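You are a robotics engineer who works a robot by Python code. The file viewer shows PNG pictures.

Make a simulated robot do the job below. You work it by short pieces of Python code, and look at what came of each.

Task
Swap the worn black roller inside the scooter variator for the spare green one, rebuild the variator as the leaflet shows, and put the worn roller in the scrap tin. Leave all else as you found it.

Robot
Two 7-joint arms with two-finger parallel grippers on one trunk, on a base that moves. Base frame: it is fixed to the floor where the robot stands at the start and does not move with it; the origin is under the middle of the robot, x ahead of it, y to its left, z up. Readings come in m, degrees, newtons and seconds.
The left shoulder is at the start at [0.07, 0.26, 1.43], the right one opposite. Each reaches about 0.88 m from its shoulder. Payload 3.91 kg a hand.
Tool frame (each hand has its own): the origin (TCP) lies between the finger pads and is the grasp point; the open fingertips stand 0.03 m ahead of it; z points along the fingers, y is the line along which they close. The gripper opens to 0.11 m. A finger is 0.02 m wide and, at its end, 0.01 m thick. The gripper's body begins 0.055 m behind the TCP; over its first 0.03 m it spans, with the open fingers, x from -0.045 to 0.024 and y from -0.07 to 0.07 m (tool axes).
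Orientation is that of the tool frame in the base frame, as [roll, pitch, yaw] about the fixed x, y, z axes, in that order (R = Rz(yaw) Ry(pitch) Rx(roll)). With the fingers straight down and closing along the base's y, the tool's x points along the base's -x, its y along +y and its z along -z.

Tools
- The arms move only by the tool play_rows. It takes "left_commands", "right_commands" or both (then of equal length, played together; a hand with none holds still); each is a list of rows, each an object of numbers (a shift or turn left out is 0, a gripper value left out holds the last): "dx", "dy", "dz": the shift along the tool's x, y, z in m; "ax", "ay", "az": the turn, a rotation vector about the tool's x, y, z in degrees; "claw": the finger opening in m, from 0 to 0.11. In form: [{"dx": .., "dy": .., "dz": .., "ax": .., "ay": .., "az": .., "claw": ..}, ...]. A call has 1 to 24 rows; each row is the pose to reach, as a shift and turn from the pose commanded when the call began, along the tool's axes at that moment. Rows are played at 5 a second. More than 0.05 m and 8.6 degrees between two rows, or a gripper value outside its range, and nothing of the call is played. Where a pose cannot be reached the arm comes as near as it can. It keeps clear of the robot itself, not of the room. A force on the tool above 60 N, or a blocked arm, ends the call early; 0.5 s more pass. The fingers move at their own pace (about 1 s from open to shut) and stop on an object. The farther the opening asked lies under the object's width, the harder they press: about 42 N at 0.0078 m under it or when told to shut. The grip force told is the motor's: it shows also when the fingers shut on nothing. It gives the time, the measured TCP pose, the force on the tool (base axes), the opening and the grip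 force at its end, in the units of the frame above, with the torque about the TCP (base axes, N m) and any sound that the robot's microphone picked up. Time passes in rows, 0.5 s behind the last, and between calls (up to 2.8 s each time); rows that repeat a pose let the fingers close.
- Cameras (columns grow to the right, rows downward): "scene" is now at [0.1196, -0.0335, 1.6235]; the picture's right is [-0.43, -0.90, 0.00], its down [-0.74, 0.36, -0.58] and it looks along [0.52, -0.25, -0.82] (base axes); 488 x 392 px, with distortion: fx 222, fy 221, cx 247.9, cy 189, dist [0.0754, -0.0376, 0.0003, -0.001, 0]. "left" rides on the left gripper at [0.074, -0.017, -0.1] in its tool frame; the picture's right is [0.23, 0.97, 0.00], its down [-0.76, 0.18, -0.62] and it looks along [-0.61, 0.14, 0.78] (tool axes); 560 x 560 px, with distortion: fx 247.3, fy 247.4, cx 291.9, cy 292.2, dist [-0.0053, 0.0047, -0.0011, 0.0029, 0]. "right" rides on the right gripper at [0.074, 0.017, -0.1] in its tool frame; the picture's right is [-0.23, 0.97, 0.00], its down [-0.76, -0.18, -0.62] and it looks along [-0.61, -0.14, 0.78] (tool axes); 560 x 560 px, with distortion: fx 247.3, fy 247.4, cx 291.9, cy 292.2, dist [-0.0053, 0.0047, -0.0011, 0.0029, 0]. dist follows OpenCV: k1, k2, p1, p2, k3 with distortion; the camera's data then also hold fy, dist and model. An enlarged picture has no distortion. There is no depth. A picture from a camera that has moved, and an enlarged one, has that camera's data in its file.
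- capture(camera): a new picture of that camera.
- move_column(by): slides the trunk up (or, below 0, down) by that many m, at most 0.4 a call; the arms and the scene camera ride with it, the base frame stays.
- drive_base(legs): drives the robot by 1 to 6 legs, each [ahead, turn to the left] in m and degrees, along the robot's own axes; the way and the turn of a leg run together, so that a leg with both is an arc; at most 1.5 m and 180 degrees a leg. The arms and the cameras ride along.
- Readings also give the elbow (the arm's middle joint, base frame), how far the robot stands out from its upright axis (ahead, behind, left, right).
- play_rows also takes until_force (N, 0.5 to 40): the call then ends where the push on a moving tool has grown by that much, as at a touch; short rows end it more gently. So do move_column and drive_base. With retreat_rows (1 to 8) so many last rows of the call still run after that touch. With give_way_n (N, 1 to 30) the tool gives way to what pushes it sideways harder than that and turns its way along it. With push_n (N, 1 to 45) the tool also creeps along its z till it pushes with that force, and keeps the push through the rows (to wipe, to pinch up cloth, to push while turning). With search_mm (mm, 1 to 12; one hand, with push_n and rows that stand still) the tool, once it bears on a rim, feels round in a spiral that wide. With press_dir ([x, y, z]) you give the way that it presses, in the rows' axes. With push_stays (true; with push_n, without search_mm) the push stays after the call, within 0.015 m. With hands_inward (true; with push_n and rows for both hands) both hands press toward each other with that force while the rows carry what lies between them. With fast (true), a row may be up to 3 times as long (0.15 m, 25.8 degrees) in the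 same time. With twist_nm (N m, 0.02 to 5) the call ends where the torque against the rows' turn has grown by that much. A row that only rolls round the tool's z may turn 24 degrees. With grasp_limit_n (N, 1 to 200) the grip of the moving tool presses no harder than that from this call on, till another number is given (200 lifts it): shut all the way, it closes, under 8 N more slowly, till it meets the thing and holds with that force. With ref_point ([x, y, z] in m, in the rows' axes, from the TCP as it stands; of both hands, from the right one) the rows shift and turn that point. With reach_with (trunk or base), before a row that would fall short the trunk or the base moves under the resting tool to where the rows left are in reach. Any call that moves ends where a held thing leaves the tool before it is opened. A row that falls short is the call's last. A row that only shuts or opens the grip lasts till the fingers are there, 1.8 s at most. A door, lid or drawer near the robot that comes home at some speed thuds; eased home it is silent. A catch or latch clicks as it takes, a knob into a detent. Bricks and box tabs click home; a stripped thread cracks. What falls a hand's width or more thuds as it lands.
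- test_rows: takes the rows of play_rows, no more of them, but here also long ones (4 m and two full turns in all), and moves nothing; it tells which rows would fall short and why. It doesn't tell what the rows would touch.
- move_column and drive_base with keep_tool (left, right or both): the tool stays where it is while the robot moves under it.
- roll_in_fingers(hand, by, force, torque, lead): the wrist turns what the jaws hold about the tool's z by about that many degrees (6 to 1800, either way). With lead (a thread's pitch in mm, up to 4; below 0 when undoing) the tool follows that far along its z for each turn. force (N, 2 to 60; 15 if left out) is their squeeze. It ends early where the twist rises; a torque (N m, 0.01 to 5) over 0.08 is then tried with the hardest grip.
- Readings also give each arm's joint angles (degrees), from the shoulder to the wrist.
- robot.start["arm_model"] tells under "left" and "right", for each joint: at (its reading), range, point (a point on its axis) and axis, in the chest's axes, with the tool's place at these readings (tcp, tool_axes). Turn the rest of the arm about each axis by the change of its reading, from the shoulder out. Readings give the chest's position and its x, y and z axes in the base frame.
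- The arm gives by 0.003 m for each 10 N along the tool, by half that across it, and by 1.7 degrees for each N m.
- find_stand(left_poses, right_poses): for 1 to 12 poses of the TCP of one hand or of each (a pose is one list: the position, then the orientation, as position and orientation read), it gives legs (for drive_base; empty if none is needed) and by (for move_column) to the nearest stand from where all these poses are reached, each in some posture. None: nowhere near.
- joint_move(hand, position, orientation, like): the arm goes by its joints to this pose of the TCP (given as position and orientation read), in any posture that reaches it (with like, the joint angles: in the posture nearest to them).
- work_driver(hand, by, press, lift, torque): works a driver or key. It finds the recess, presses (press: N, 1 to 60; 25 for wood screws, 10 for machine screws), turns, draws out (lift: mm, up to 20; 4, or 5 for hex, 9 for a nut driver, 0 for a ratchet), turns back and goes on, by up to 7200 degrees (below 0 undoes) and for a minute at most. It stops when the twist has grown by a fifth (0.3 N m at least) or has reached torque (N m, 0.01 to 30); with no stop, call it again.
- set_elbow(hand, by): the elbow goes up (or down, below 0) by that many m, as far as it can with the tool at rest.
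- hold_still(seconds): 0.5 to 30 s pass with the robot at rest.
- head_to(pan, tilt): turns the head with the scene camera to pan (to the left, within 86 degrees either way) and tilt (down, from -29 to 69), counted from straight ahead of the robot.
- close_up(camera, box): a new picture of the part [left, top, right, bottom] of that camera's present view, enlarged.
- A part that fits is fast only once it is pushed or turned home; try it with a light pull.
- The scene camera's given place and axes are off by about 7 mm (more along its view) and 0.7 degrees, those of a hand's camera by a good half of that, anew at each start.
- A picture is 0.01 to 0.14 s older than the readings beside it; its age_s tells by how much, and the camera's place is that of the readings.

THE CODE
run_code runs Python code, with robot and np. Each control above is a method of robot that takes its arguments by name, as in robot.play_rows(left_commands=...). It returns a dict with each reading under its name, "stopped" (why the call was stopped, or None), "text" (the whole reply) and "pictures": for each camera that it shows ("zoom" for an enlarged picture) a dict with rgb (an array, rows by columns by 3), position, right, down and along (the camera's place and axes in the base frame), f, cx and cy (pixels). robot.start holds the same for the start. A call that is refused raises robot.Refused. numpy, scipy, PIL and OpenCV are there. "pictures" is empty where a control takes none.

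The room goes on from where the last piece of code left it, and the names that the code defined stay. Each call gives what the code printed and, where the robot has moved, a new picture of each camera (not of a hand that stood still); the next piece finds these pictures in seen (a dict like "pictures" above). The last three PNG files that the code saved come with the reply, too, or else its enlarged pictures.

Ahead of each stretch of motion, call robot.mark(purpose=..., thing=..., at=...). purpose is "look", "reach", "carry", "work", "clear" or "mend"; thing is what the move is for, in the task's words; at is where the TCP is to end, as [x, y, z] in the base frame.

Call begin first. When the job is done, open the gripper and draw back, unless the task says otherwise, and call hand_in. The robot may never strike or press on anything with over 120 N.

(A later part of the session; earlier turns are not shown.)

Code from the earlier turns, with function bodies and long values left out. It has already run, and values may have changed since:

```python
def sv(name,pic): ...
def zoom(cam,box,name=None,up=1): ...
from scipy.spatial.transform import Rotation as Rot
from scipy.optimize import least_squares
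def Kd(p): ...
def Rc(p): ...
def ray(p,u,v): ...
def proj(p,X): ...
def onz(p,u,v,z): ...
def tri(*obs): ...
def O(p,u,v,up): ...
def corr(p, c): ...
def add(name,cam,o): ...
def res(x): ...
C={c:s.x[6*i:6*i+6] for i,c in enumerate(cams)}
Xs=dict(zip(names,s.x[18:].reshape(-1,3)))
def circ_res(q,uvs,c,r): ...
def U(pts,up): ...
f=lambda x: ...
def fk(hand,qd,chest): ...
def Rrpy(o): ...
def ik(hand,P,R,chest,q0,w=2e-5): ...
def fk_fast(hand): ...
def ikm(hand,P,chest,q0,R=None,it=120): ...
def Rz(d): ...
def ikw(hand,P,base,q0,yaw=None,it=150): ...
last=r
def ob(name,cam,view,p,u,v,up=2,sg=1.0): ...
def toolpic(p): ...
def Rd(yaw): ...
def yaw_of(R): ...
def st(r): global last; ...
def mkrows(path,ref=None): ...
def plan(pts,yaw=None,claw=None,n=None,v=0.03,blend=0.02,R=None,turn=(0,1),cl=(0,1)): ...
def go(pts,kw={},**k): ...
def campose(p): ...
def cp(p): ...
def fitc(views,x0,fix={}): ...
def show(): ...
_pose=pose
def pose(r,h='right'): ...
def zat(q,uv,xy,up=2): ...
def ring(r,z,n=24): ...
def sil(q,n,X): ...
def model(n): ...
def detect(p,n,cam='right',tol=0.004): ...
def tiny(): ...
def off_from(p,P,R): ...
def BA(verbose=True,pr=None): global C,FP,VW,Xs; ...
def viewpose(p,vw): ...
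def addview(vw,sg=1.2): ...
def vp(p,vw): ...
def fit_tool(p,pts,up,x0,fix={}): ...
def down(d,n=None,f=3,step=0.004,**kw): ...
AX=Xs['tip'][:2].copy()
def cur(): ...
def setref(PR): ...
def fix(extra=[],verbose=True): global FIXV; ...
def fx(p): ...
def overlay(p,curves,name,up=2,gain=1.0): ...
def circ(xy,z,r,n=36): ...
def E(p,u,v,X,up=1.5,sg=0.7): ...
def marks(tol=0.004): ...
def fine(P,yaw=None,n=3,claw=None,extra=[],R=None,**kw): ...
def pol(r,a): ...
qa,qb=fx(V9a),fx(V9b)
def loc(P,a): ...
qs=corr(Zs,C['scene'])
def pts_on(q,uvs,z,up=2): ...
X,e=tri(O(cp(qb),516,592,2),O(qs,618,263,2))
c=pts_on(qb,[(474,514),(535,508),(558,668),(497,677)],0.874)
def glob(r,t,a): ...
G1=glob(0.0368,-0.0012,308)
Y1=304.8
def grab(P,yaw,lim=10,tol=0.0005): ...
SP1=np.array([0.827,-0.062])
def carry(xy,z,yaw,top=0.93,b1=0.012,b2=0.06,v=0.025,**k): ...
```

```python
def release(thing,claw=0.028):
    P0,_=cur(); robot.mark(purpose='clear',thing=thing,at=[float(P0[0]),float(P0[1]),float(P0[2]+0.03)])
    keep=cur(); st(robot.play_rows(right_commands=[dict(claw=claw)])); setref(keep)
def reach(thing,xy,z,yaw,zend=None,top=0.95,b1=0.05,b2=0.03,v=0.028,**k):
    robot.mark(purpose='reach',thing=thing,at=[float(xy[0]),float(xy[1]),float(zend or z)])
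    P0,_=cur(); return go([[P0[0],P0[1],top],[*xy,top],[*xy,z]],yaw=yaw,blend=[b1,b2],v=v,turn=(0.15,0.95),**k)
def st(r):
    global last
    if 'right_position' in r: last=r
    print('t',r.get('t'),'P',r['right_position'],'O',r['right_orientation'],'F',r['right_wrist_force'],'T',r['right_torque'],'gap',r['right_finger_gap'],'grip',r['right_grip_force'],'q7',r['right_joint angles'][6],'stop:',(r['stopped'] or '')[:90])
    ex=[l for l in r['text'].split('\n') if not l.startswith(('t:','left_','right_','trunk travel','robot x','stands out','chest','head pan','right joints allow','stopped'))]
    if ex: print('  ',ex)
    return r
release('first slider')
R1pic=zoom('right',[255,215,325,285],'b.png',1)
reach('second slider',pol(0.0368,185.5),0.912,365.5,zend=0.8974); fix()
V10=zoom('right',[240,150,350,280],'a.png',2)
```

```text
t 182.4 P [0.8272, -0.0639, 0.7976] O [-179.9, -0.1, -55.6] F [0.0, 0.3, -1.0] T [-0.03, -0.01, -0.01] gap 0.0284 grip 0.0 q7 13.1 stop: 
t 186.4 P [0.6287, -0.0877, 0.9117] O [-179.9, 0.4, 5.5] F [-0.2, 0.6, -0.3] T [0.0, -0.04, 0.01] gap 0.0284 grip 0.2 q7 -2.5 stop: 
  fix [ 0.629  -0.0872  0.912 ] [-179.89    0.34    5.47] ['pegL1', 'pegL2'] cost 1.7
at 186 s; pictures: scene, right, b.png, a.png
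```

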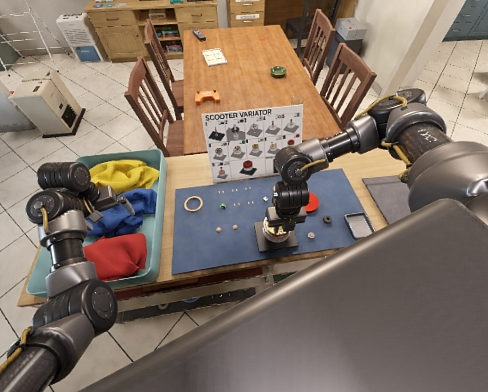

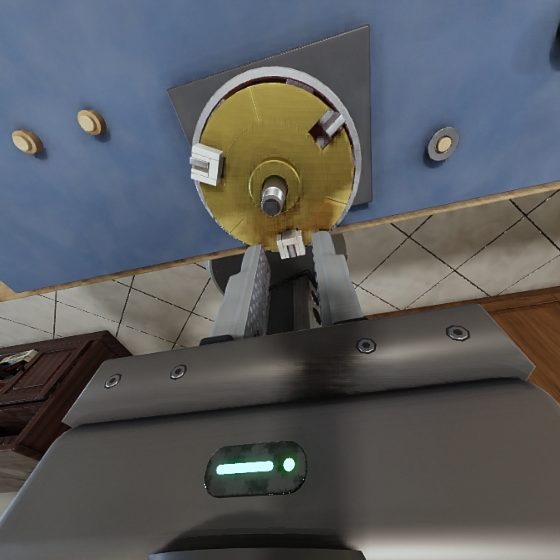

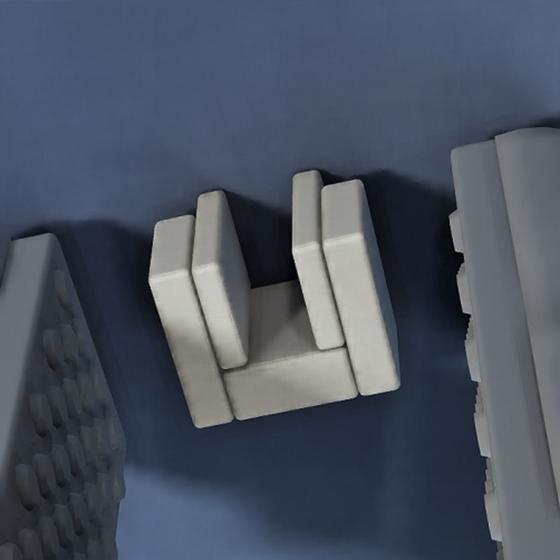

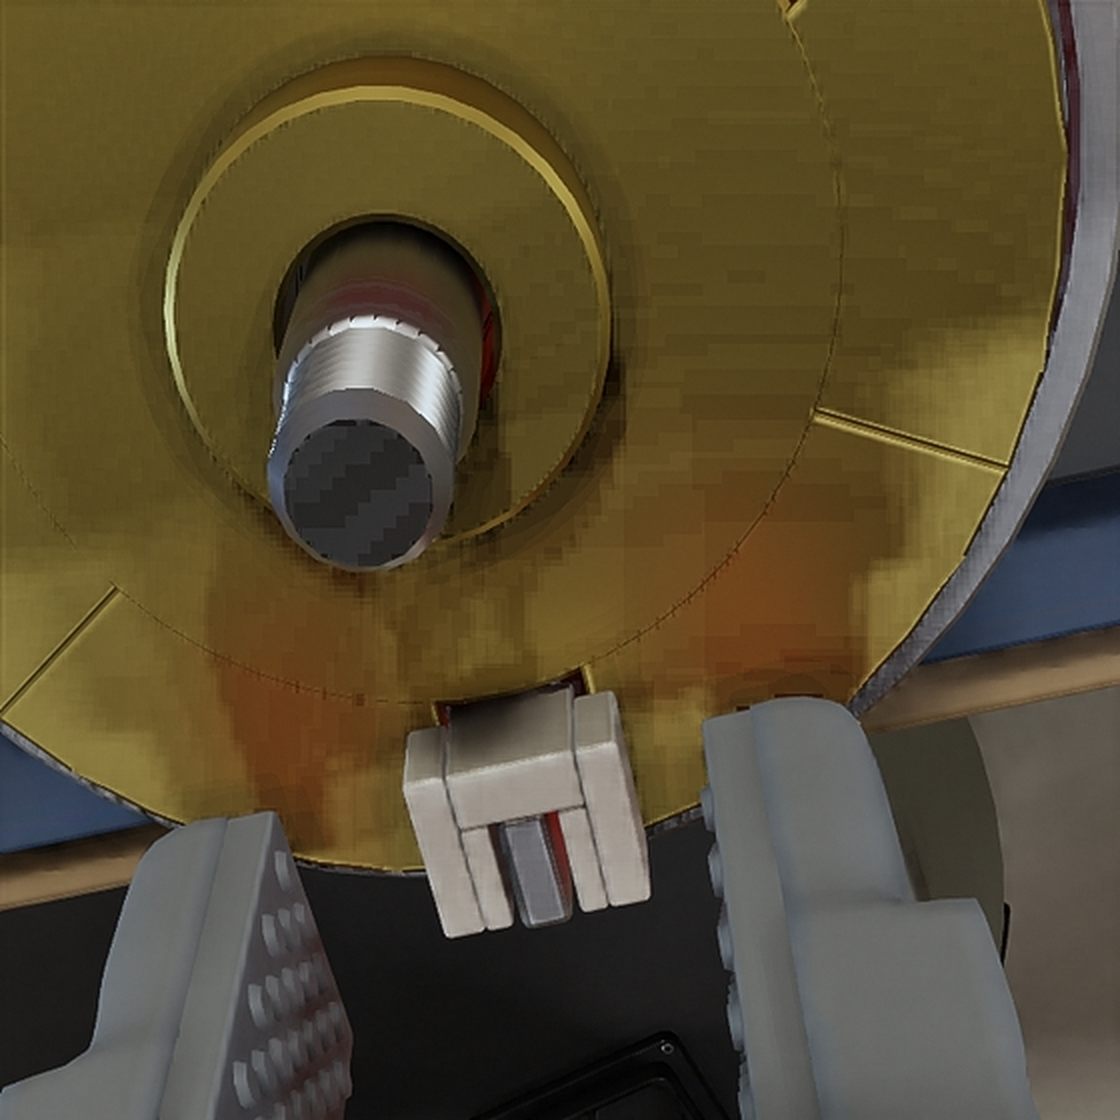

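```python
fix([E(V10,359,494,Xs['tip'],2)])
def rect(q,uvs,z,a,up=2,show_=True):
    """corners: inner-a, inner-b, outer-b, outer-a -> centre, direction (outward) in degrees"""
    c=pts_on(q,uvs,z,up); ctr=c.mean(0); dv=(c[2]+c[3]-c[0]-c[1])[:2]; wv=(c[1]+c[2]-c[0]-c[3])[:2]
    a1=np.degrees(np.arctan2(dv[1],dv[0])); a2=np.degrees(np.arctan2(wv[1],wv[0])); 
    w=lambda x:(x+180)%360-180
    a2=a1+min([w(a2+90-a1),w(a2-90-a1)],key=abs); an=a+w((a1+a2)/2-a)
    if show_: print('centre',ctr,'loc',(loc(ctr,a)[:2]*1000).round(1),'dir',round(an,1),(round(a1%360,1),round(a2%360,1)),'size',(np.array([np.linalg.norm(dv),np.linalg.norm(wv)])*500).round(1))
    return ctr,an
S3c,S3a=rect(fx(V10),[(401,783),(623,741),(651,899),(445,939)],0.874,185.3)
rect(fx(V10),[(502,824),(548,816),(572,921),(521,928)],0.874,185.3)
print('notch inner corners',[(loc(p,185.3)[:2]*1000).round(1) for p in pts_on(fx(V10),[(434,703),(587,666)],0.866)])
V10b=zoom('right',[285,85,375,175],'a.png',1.5); V10c=zoom('right',[165,120,255,210],'b.png',1.5)
```

```text
fix [ 0.6288 -0.087   0.9119] [-179.91    0.33    5.45] ['pegL1', 'pegL2'] cost 2.2
centre [ 0.6278 -0.0876  0.874 ] loc [37.7  0.5] dir 184.3 (np.float64(183.9), np.float64(184.7)) size [13.3 16.2]
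centre [ 0.6251 -0.0878  0.874 ] loc [40.3  0.4] dir 182.6 (np.float64(182.8), np.float64(182.5)) size [9.  3.7]
notch inner corners [array([29. , -4.9]), array([28.6,  6.9])]
at 186 s; pictures: a.png, b.png
```

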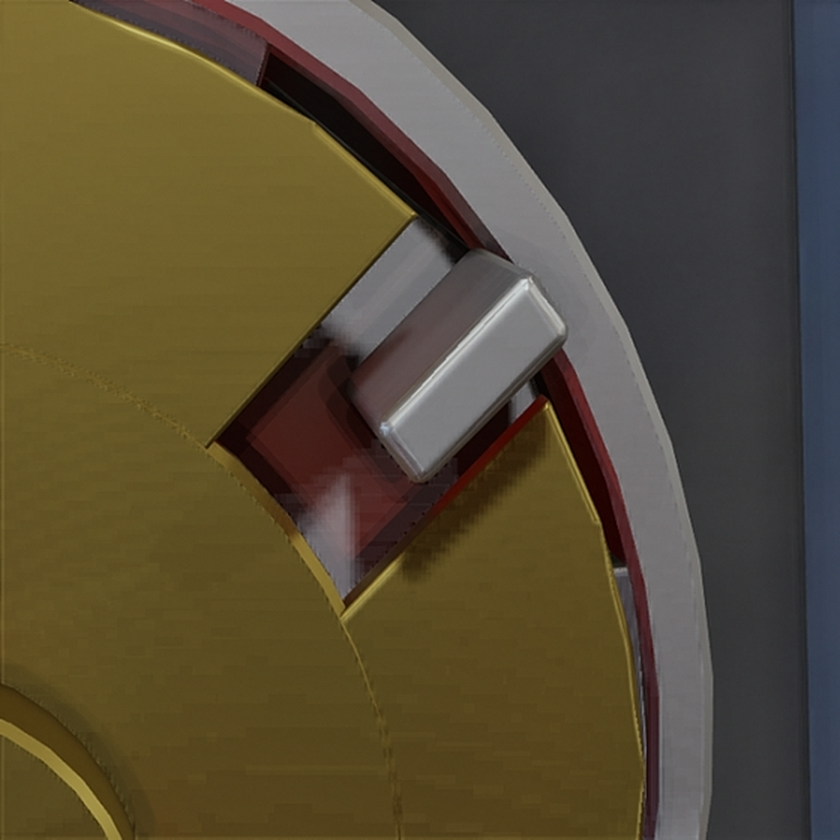

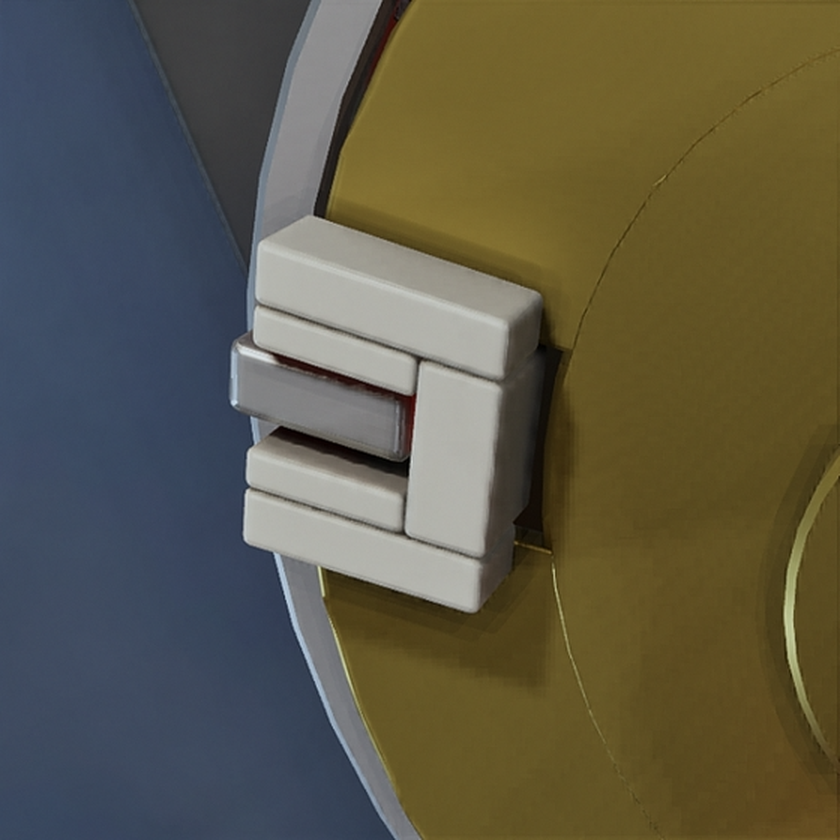

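```python
print('notch'); rect(fx(V10b),[(208,446),(342,618),(549,400),(418,217)],0.866,305.3,1.5)
print('rib'); rect(fx(V10b),[(376,427),(420,486),(570,331),(527,273)],0.874,305.3,1.5)
print('slider'); S2c,S2a=rect(fx(V10c),[(507,320),(477,615),(243,543),(257,239)],0.874,65.3,1.5)
print('rib'); rect(fx(V10c),[(406,397),(402,463),(228,408),(233,340)],0.874,65.3,1.5)
Y3=364.6
go([[*S3c[:2],0.8976]],yaw=Y3,v=0.008); fix()
grab([*S3c[:2],0.8974],Y3,tol=0.0008); SEAT3=fix()
H3=zoom('right',[255,215,325,285],'a.png',1.5)
```

```text
notch
centre [ 0.6869 -0.1127  0.866 ] loc [36.2  0.9] dir 306.8 (np.float64(306.8), np.float64(306.7)) size [14.6 11.3]
rib
centre [ 0.6892 -0.1168  0.874 ] loc [40.8  0.4] dir 306.7 (np.float64(305.9), np.float64(307.5)) size [9.5 3.5]
slider
centre [ 0.6805 -0.0493  0.874 ] loc [37.6  0.5] dir 65.5 (np.float64(65.4), np.float64(65.5)) size [13.2 15.9]
rib
centre [ 0.6825 -0.0469  0.874 ] loc [40.6 -0.3] dir 65.1 (np.float64(65.1), np.float64(65.1)) size [9.4 3.5]
t 187.6 P [0.6289, -0.0878, 0.8961] O [-179.9, -0.2, 4.9] F [-0.6, -0.2, -0.2] T [-0.01, 0.01, 0.01] gap 0.0284 grip 0.0 q7 -4.0 stop: 
  fix [ 0.628  -0.0881  0.897 ] [-179.91   -0.24    4.94] ['pegL2'] cost 0.0
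  off [-0.3  0.4  0.4]
t 189.0 P [0.629, -0.0877, 0.8962] O [-179.9, -0.2, 4.9] F [-0.6, 0.3, 0.3] T [0.0, -0.01, -0.01] gap 0.0154 grip 8.4 q7 -4.1 stop: 
  fix [ 0.628  -0.088   0.8971] [-179.9    -0.22    4.95] ['pegL2'] cost 0.1
at 189 s; pictures: scene, right, a.png
```

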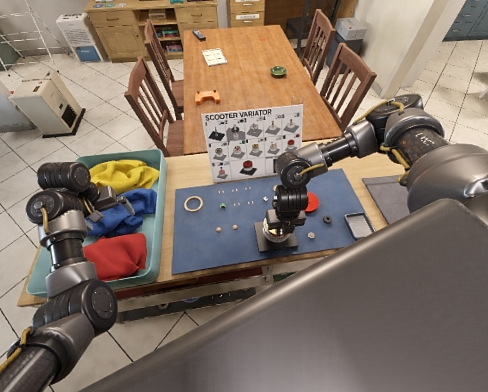

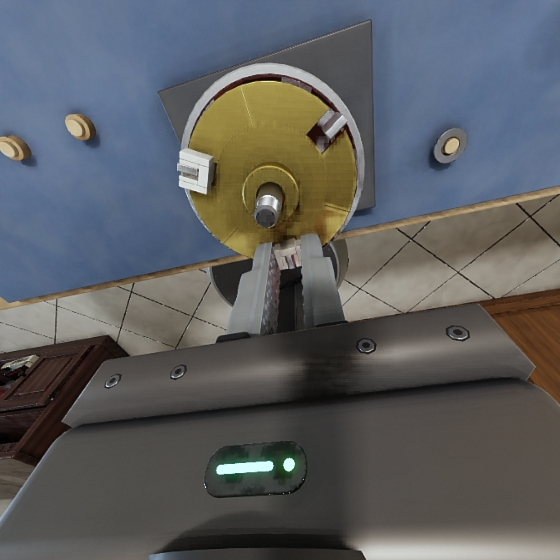

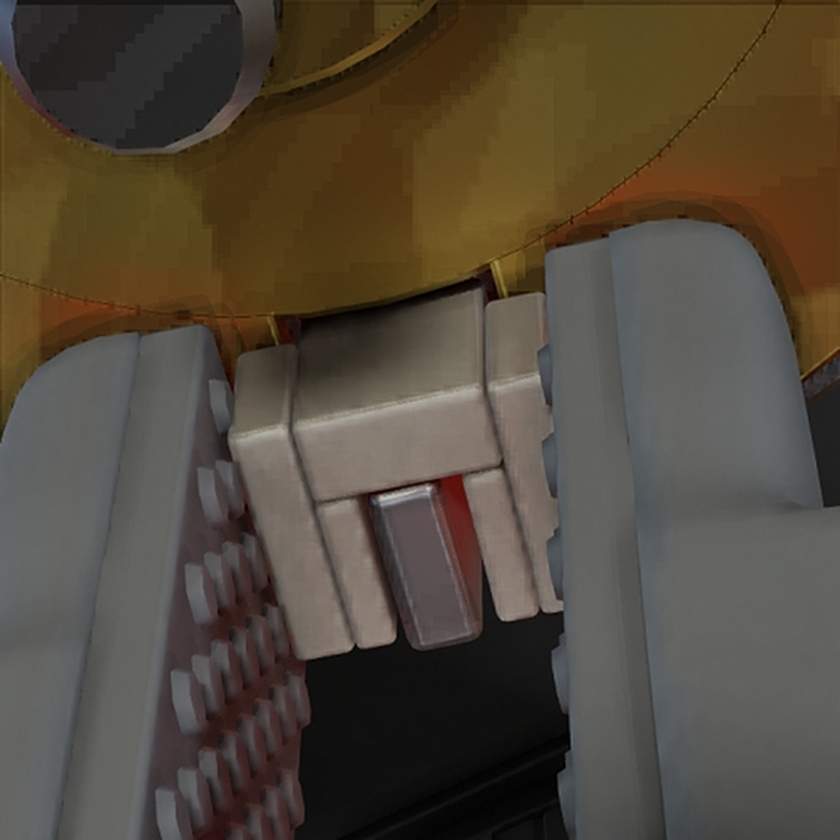

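```python
SP3=np.array([0.783,0.027])
robot.mark(purpose='carry',thing='second slider',at=[0.783,0.027,0.797])
carry(SP3,0.802,Y3,top=0.958,v=0.028)
down(0.008,step=0.0016,f=1.8); PUT3=fix()
if last['stopped']:
    release('second slider')
    R3pic=zoom('right',[255,215,325,285],'b.png',1)
    reach('third slider',S2c[:2],0.908,425.5,zend=0.8974,top=0.935); fix()
    V11=zoom('right',[245,195,345,295],'a.png',2)
```

```text
t 193.1 P [0.7835, 0.0269, 0.801] O [179.9, 0.0, 4.5] F [0.0, -0.8, -1.2] T [0.0, 0.02, -0.02] gap 0.0154 grip 8.6 q7 -29.8 stop: 
t 194.7 P [0.7841, 0.0269, 0.7964] O [179.9, 0.0, 4.5] F [0.1, -0.3, 1.2] T [0.02, 0.01, -0.02] gap 0.0154 grip 8.4 q7 -30.5 stop: stopped in row 5 (right hand): the force on the tool changed by as much as was asked; the 
  fix [0.7838 0.027  0.7969] [179.96  -0.03   4.42] ['b2', 'b3', 'b9', 'b10', 'b11', 'b12'] cost 3.9
t 195.2 P [0.7842, 0.0269, 0.7961] O [179.9, 0.0, 4.5] F [0.4, 0.0, -0.4] T [-0.01, 0.01, -0.01] gap 0.0287 grip 0.1 q7 -30.5 stop: 
t 198.4 P [0.6794, -0.0508, 0.9086] O [179.9, 0.3, 65.2] F [-1.0, -0.1, 0.0] T [0.01, -0.02, -0.02] gap 0.0287 grip 0.1 q7 -64.5 stop: 
  fix [ 0.6805 -0.05    0.9086] [179.84   0.23  65.21] ['pegL2'] cost 0.8
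at 198 s; pictures: scene, right, b.png, a.png
```

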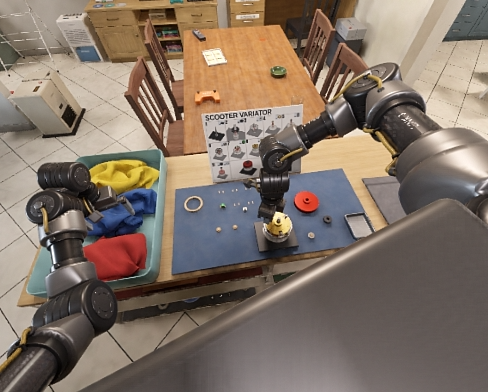

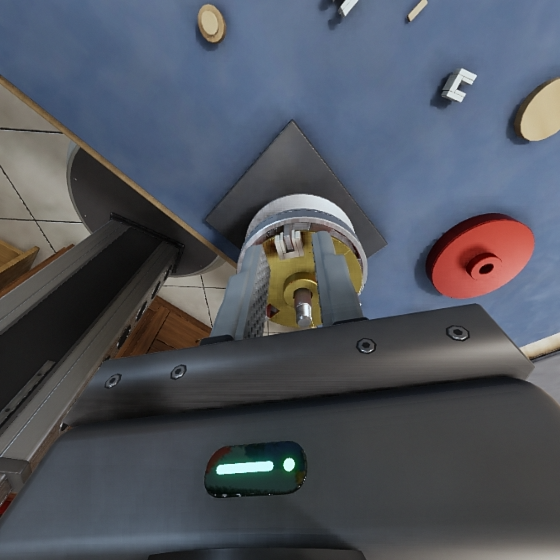

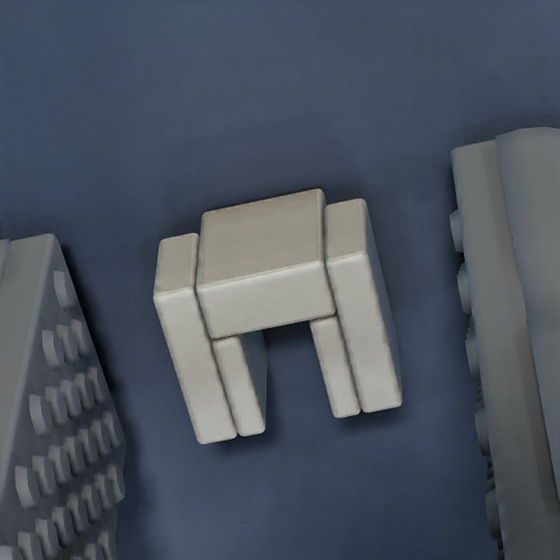

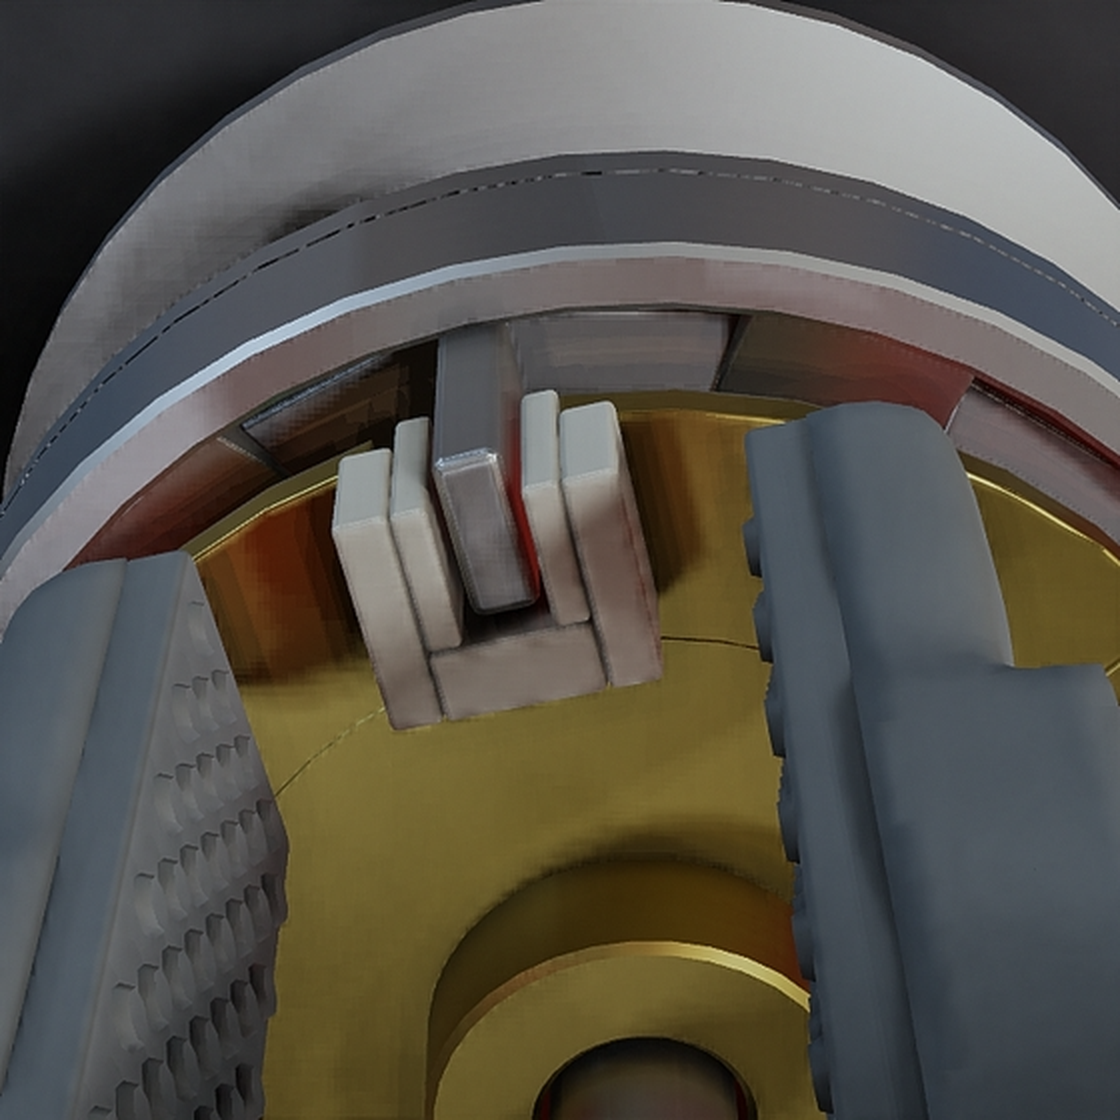

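```python
c,a=rect(fx(V11),[(392,731),(661,680),(620,466),(331,528)],0.874,65.3)
Y2=425.3
go([[*c[:2],0.8976]],yaw=Y2,v=0.008); fix()
grab([*c[:2],0.8974],Y2,tol=0.0009); SEAT2=fix()
H2=zoom('right',[255,215,325,285],'a.png',1)
SP2=np.array([0.755,0.075])
if 0.014<last['right_finger_gap']<0.0165:
    robot.mark(purpose='carry',thing='third slider',at=[0.755,0.075,0.797])
    carry(SP2,0.802,Y2,top=0.93)
    down(0.008,step=0.0016,f=1.8); PUT2=fix()
    Zs3=zoom('scene',[262,208,298,237],'b.png',1.5)
```

```text
centre [ 0.6805 -0.0498  0.874 ] loc [37.2  0.3] dir 64.6 (np.float64(64.2), np.float64(65.0)) size [13.4 16. ]
t 199.3 P [0.6804, -0.0506, 0.8967] O [-179.8, -0.2, 65.8] F [-0.6, -0.5, 0.5] T [-0.02, 0.0, 0.02] gap 0.0287 grip 0.0 q7 -66.5 stop: 
  fix [ 0.6797 -0.0498  0.897 ] [-179.84   -0.2    65.73] [] cost 0.0
  off [0.8 0.  0.4]
t 200.7 P [0.6804, -0.0505, 0.8967] O [-179.8, -0.2, 65.8] F [0.9, 0.0, 1.0] T [-0.01, 0.02, 0.01] gap 0.0153 grip 8.1 q7 -66.6 stop: 
  fix [ 0.6797 -0.0497  0.897 ] [-179.84   -0.2    65.74] [] cost 0.0
t 204.3 P [0.7558, 0.0753, 0.8024] O [-179.7, -0.1, 65.2] F [-0.2, 0.0, -1.1] T [-0.01, -0.01, 0.01] gap 0.0153 grip 8.4 q7 -80.0 stop: 
t 205.8 P [0.7567, 0.0746, 0.7975] O [179.9, 0.3, 65.3] F [-0.8, 0.7, 0.4] T [0.0, 0.01, 0.01] gap 0.0153 grip 8.3 q7 -80.4 stop: stopped in row 5 (right hand): the force on the tool changed by as much as was asked; the 
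  fix [0.756  0.0756 0.797 ] [179.93   0.26  65.21] ['b9', 'b10', 'b11', 'b12', 'pegL1'] cost 2.1
at 206 s; pictures: scene, right, a.png, b.png
```

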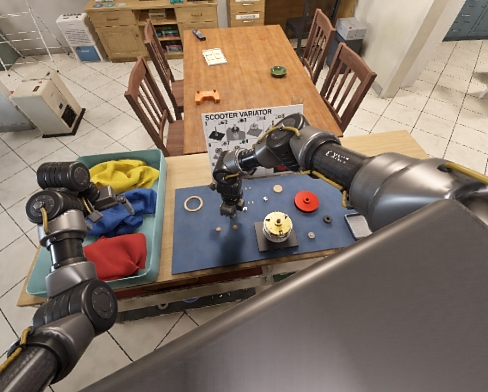

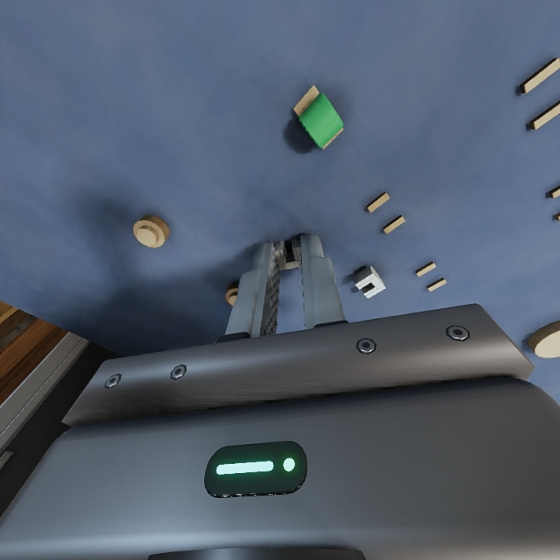

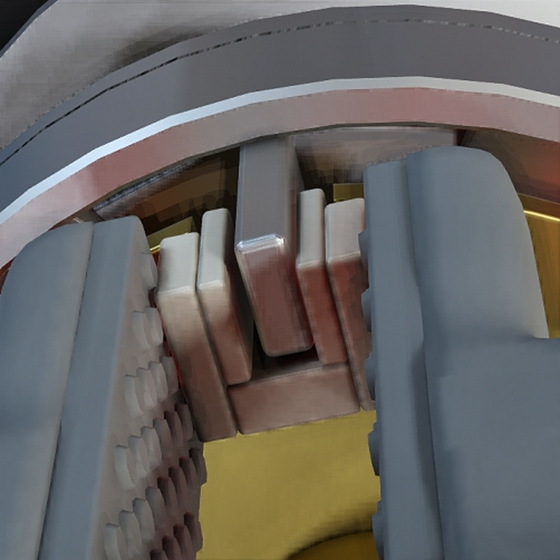

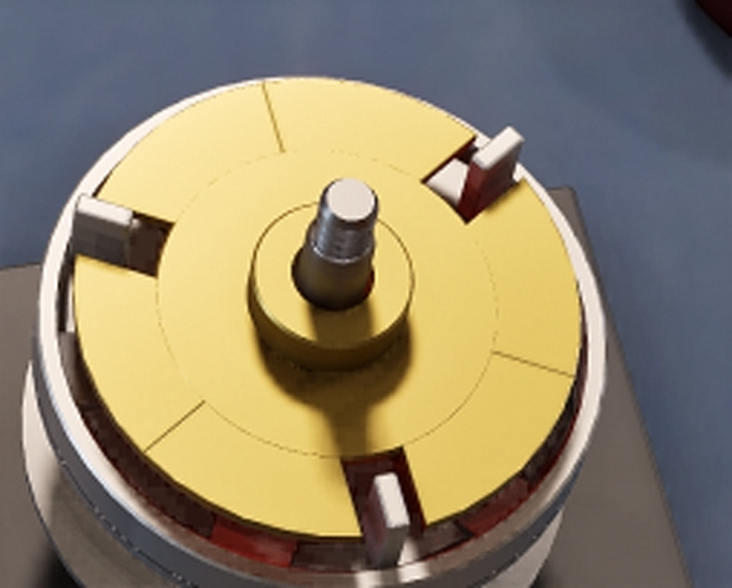

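```python
GR=fx(zoom('right',[275,70,365,160],'b.png',1.5))
release('third slider')
R2pic=zoom('right',[255,215,325,285])
YP=425.3
reach('ramp plate',AX,0.902,YP,zend=0.8975,top=0.95,claw=0.038,cl=(0.2,1),b2=0.015); fix()
V12=zoom('right',[215,170,365,320],'a.png',2)
print(robot.test_rows(right_commands=mkrows([([0.63,0.07,0.95],Rd(YP),None),([0.63,0.07,0.795],Rd(YP),None)]))['text'])
```

```text
t 206.3 P [0.7548, 0.0753, 0.7974] O [179.9, 0.3, 65.3] F [0.3, 0.3, 0.1] T [-0.01, 0.03, -0.04] gap 0.0286 grip 0.1 q7 -80.3 stop: 
t 210.4 P [0.6649, -0.0852, 0.9017] O [-179.9, -0.1, 65.2] F [0.1, 0.3, 0.5] T [0.02, 0.01, 0.0] gap 0.0384 grip 0.1 q7 -67.0 stop: 
  fix [ 0.6647 -0.0845  0.9019] [-179.95   -0.15   65.2 ] [] cost 0.0
every row is in reach
at 210 s; pictures: scene, right, b.png, a.png
```

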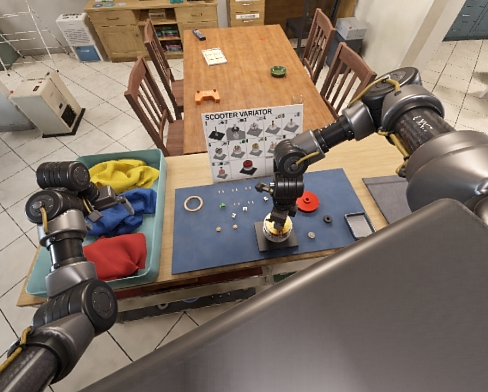

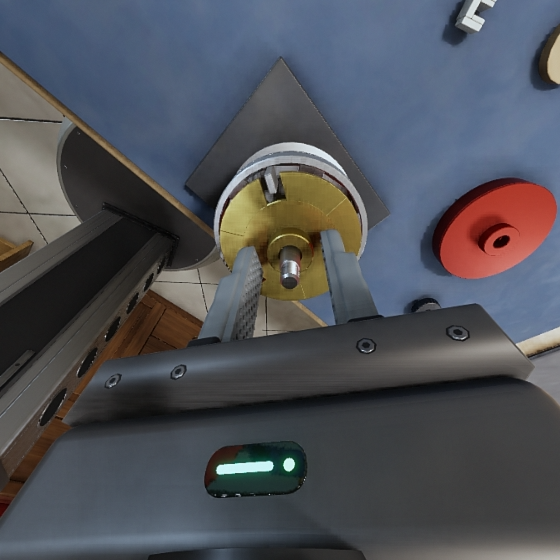

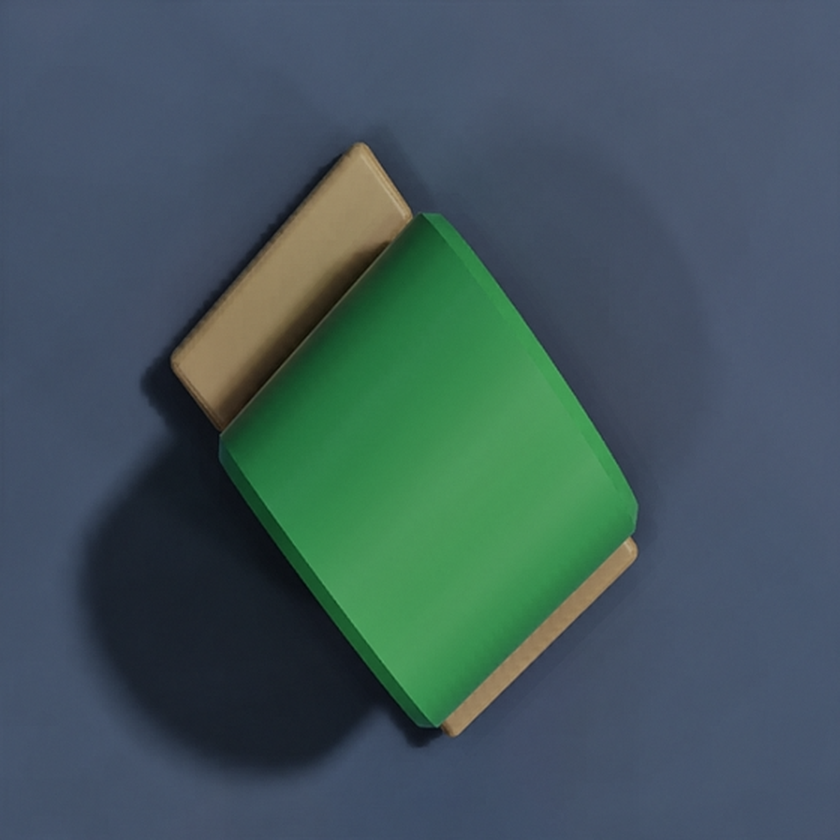

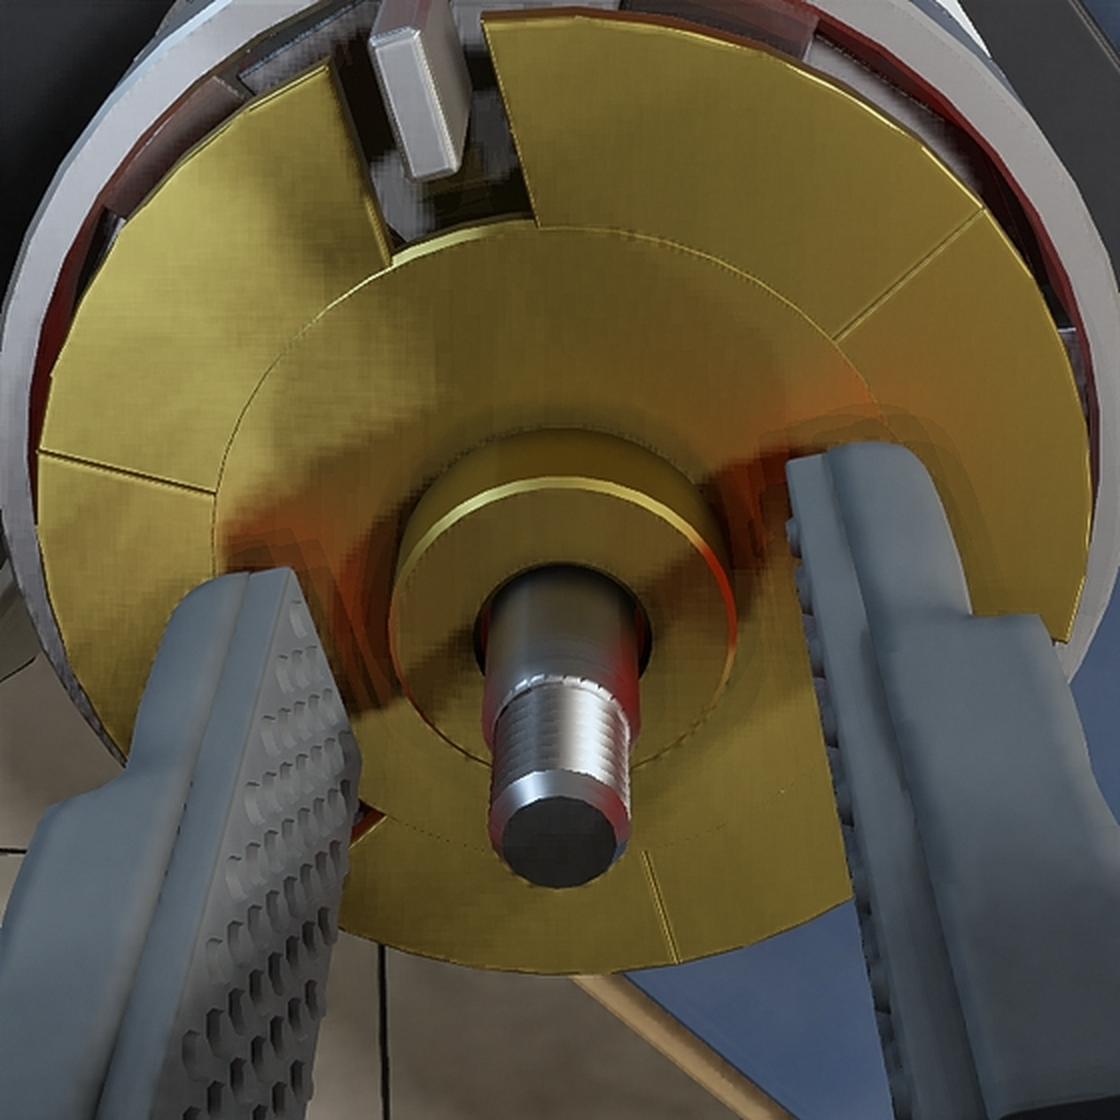

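```python
def fix(extra=[],circles=[],verbose=True):
    global FIXV
    full,mk=marks(); v0=off_from(full,*_pose(last))/2
    def f(v):
        r=list((v-v0)[:3]/0.00055)+list((v-v0)[3:]/np.radians(0.06))
        for n,z,d in mk: r+=list((proj(corr(z,C['right']+v),Xs[n])[0]-d)/2)
        for z,u,w,X,sg in extra: r+=list((proj(corr(z,C['right']+v),X)[0]-U([(u,w)],2)[0])/sg)
        for z,pts,up,xy,zz,rr in circles: r+=list(np.array(circ_res(corr(z,C['right']+v),U(pts,up),np.array([*xy,zz]),rr))/0.00025)
        return np.array(r)
    s=least_squares(f,v0,x_scale=0.001,loss='soft_l1',f_scale=2); FIXV=s.x
    P,R=campose(corr(full,s.x)); setref((P,R))
    if verbose: print('  fix',P,Rot.from_matrix(R).as_euler('xyz',degrees=True).round(2),[m[0] for m in mk],'cost',round(s.cost,1))
    return P,R
fix([E(V12,560,841,Xs['tip'],2)])
print('hub',fitc([(fx(V12),[(562,489),(397,630),(729,630),(440,535),(685,535),(440,735),(690,735)],2)],[*AX,0.876,0.013],dict(z=0.8763)))
print('plate',fitc([(fx(V12),[(600,12),(790,62),(985,210),(1090,500),(1068,638),(850,897),(678,962),(520,971),(345,930),(120,755),(39,452),(130,220),(325,65)],2)],[*AX,0.866,0.044],dict(r=0.0439)))
rect(fx(V12),[(392,265),(540,226),(486,22),(329,68)],0.866,65.3); rect(fx(V12),[(411,183),(459,172),(420,27),(369,42)],0.874,65.3)
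grab([*AX,0.8976],YP,lim=20,tol=0); SEATP=fix()
HP=zoom('right',[215,150,365,300],'a.png',1.5)
if 0.024<last['right_finger_gap']<0.029:
    robot.mark(purpose='carry',thing='ramp plate',at=[0.63,0.07,0.797])
    st(robot.play_rows(right_commands=[dict(dz=-d) for d in (0.002,0.005,0.009,0.014,0.02,0.028,0.037,0.046,0.054,0.06)],until_force=8))
Zs4=zoom('scene',[258,203,302,238],'b.png',1.5)
```

```text
fix [ 0.6647 -0.0842  0.9017] [-179.95   -0.16   65.2 ] [] cost 0.3
hub (array([ 0.6652, -0.0838,  0.8763,  0.0134]), 0.0001)
plate (array([ 0.665 , -0.0838,  0.8653,  0.0439]), 0.00011)
centre [ 0.6795 -0.0506  0.866 ] loc [36.   0.9] dir 66.8 (np.float64(66.6), np.float64(67.1)) size [14.4 11.5]
centre [ 0.6819 -0.0462  0.874 ] loc [41.   0.5] dir 66.0 (np.float64(65.9), np.float64(66.0)) size [9.4 3.5]
  off [ 0.6  0.5 -4.1]
t 212.4 P [0.6656, -0.0841, 0.8968] O [-179.8, -0.1, 65.2] F [0.3, -0.7, 0.5] T [0.01, -0.02, 0.01] gap 0.0264 grip 20.3 q7 -67.7 stop: 
  fix [ 0.6659 -0.0837  0.8973] [-179.82   -0.11   65.28] [] cost 0.0
t 215.4 P [0.6663, -0.083, 0.958] O [-179.9, -0.1, 65.2] F [-0.5, 0.0, -1.2] T [0.02, -0.01, -0.01] gap 0.0263 grip 19.6 q7 -60.4 stop:
at 215 s; pictures: scene, right, a.png, b.png
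```

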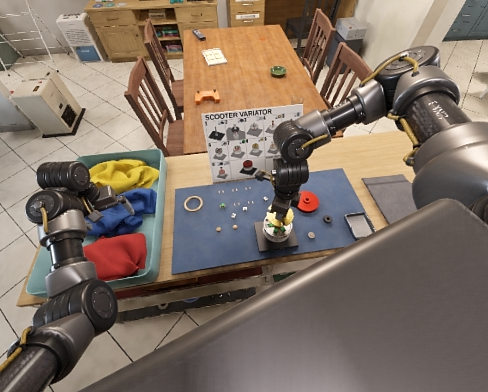

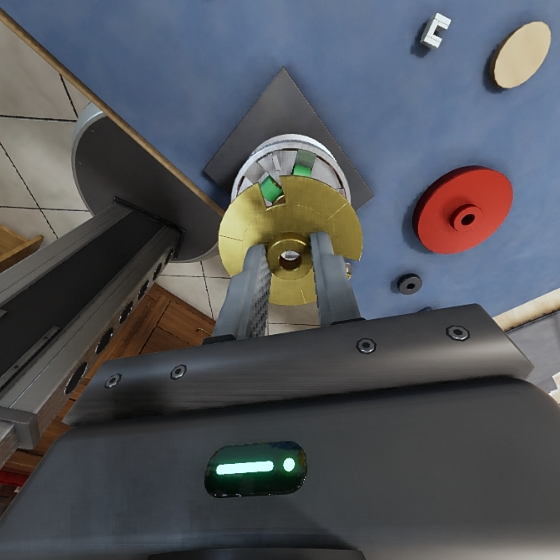

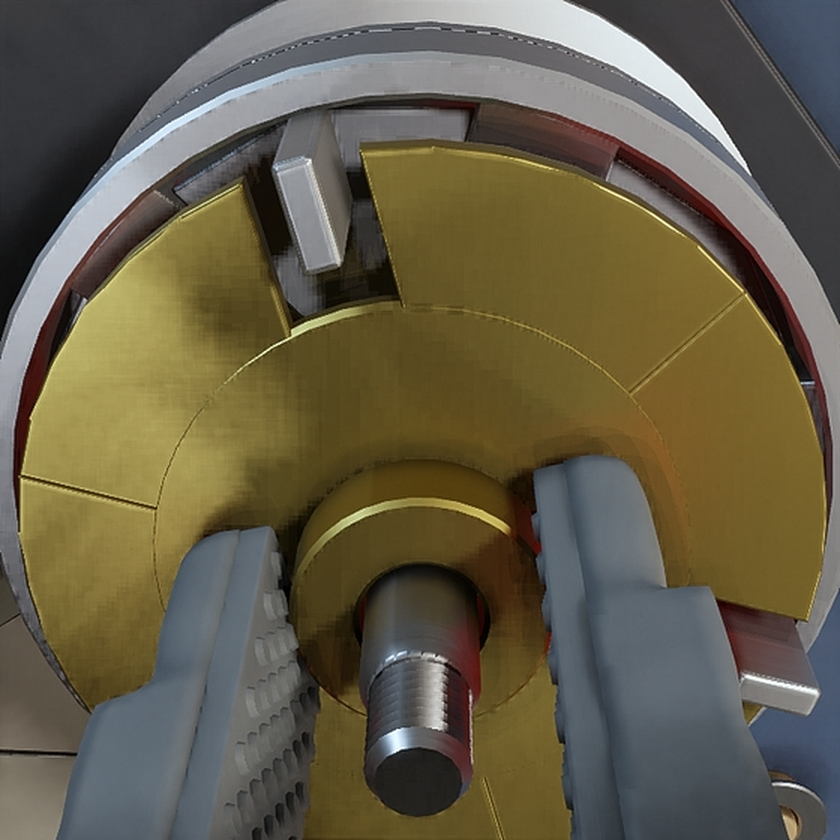

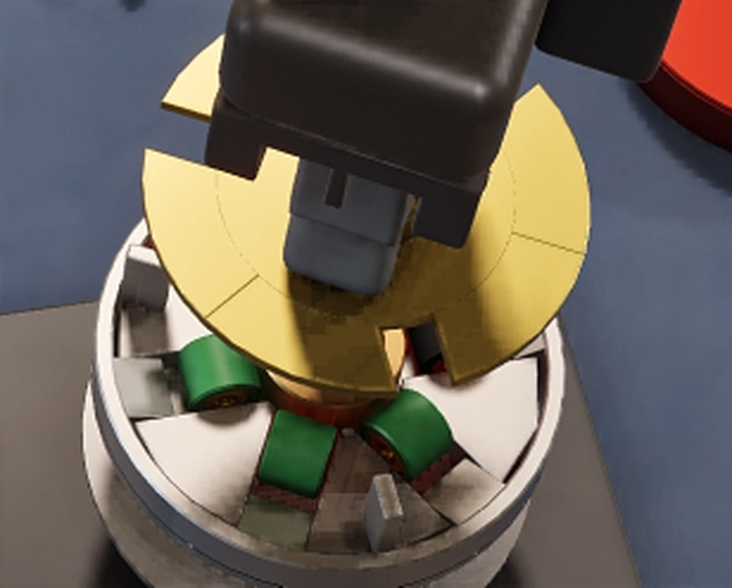

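```python
PP=np.array([0.632,0.068])
go([[*PP,0.955],[*PP,0.804]],yaw=YP,blend=0.05,v=0.028)
down(0.012,step=0.002,f=2.5); PUTP=fix()
HP2=zoom('right',[215,150,365,300],'a.png',1)
Zs5=zoom('scene',[262,208,298,237],'b.png',2)
```

```text
t 218.8 P [0.6311, 0.0667, 0.8037] O [-179.8, -0.1, 65.2] F [-0.4, 0.7, -0.9] T [0.02, 0.04, 0.0] gap 0.0263 grip 20.3 q7 -62.4 stop: 
t 220.3 P [0.6293, 0.0673, 0.7963] O [-179.8, -0.1, 65.2] F [-0.8, -0.2, -0.2] T [0.0, 0.03, 0.03] gap 0.0263 grip 20.6 q7 -63.3 stop: stopped in row 5 (right hand): the force on the tool changed by as much as was asked; the 
  fix [0.6301 0.0675 0.7966] [-179.83   -0.14   65.28] ['pegL2'] cost 0.7
at 220 s; pictures: scene, right, a.png, b.png
```

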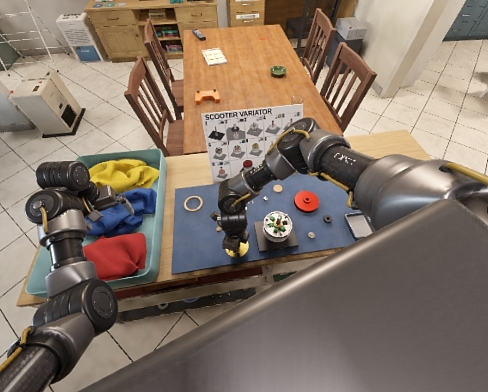

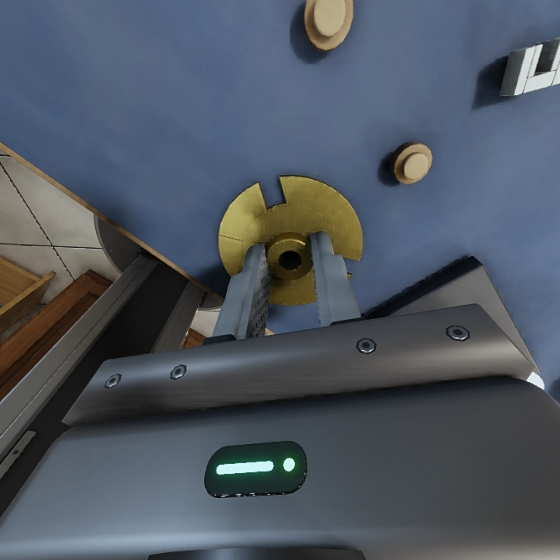

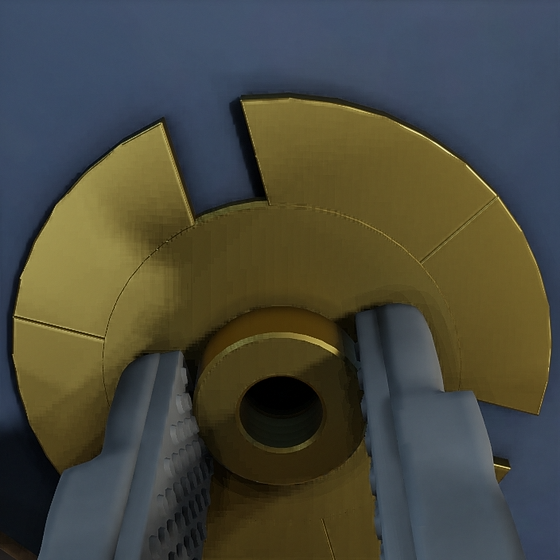

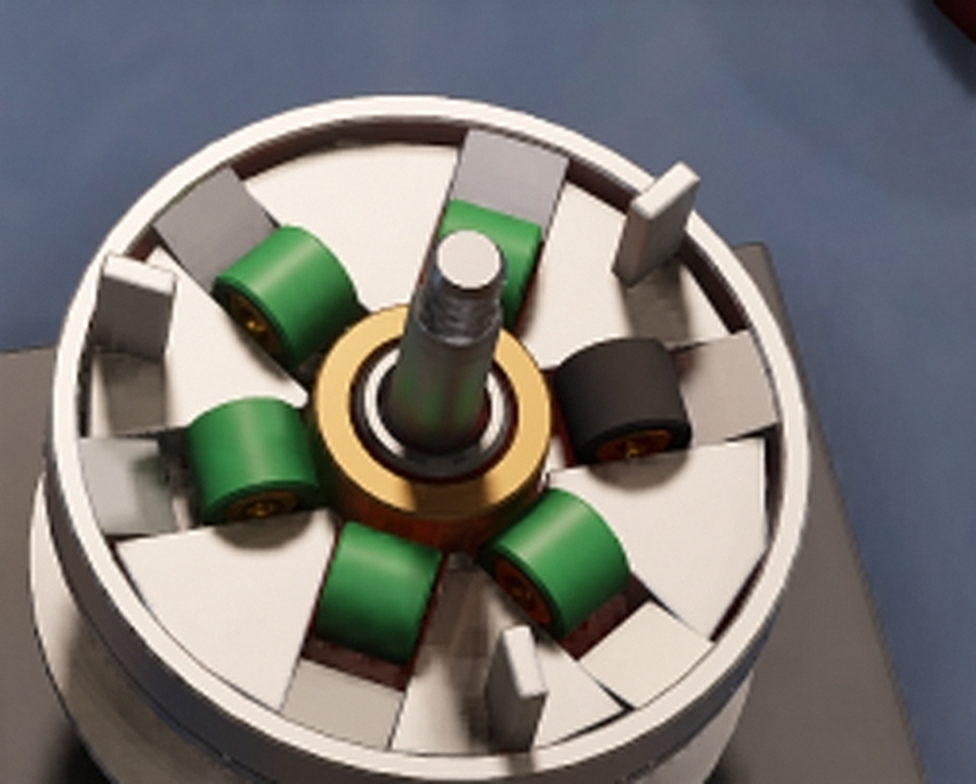

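```python
release('ramp plate',0.038)
HP3=zoom('right',[215,150,365,300])
YR=275.5
reach('worn black roller',pol(0.027,YR),0.935,YR,zend=0.885,top=0.955,claw=0.022,cl=(0.25,1),b2=0.03); fix()
V13=zoom('right',[225,165,365,305],'a.png',2); V13b=zoom('right',[255,185,335,265],'b.png',2)
```

```text
t 220.9 P [0.63, 0.067, 0.7953] O [180.0, 0.3, 65.2] F [0.1, 0.0, -0.5] T [-0.01, 0.01, -0.01] gap 0.0375 grip 0.1 q7 -63.1 stop: 
Traceback (most recent call last):
  File "code60", line 5, in <module>
    reach('worn black roller',pol(0.027,YR),0.935,YR,zend=0.885,top=0.955,claw=0.022,cl=(0.25,1),b2=0.03); fix()
    ~~~~~^^^^^^^^^^^^^^^^^^^^^^^^^^^^^^^^^^^^^^^^^^^^^^^^^^^^^^^^^^^^^^^^^^^^^^^^^^^^^^^^^^^^^^^^^^^^^^^^
  File "code52", line 7, in reach
    P0,_=cur(); return go([[P0[0],P0[1],top],[*xy,top],[*xy,z]],yaw=yaw,blend=[b1,b2],v=v,turn=(0.15,0.95),**k)
                       ~~^^^^^^^^^^^^^^^^^^^^^^^^^^^^^^^^^^^^^^^^^^^^^^^^^^^^^^^^^^^^^^^^^^^^^^^^^^^^^^^^^^^^^^
  File "code17", line 46, in go
    def go(pts,kw={},**k): return st(robot.play_rows(right_commands=mkrows(plan(pts,**k)),**kw))
                                     ~~~~~~~~~~~~~~~^^^^^^^^^^^^^^^^^^^^^^^^^^^^^^^^^^^^^^^^^^^
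Refused: row 7 steps farther than a row can; nothing moved
at 221 s; pictures: scene, right, 311_zoom.png
```

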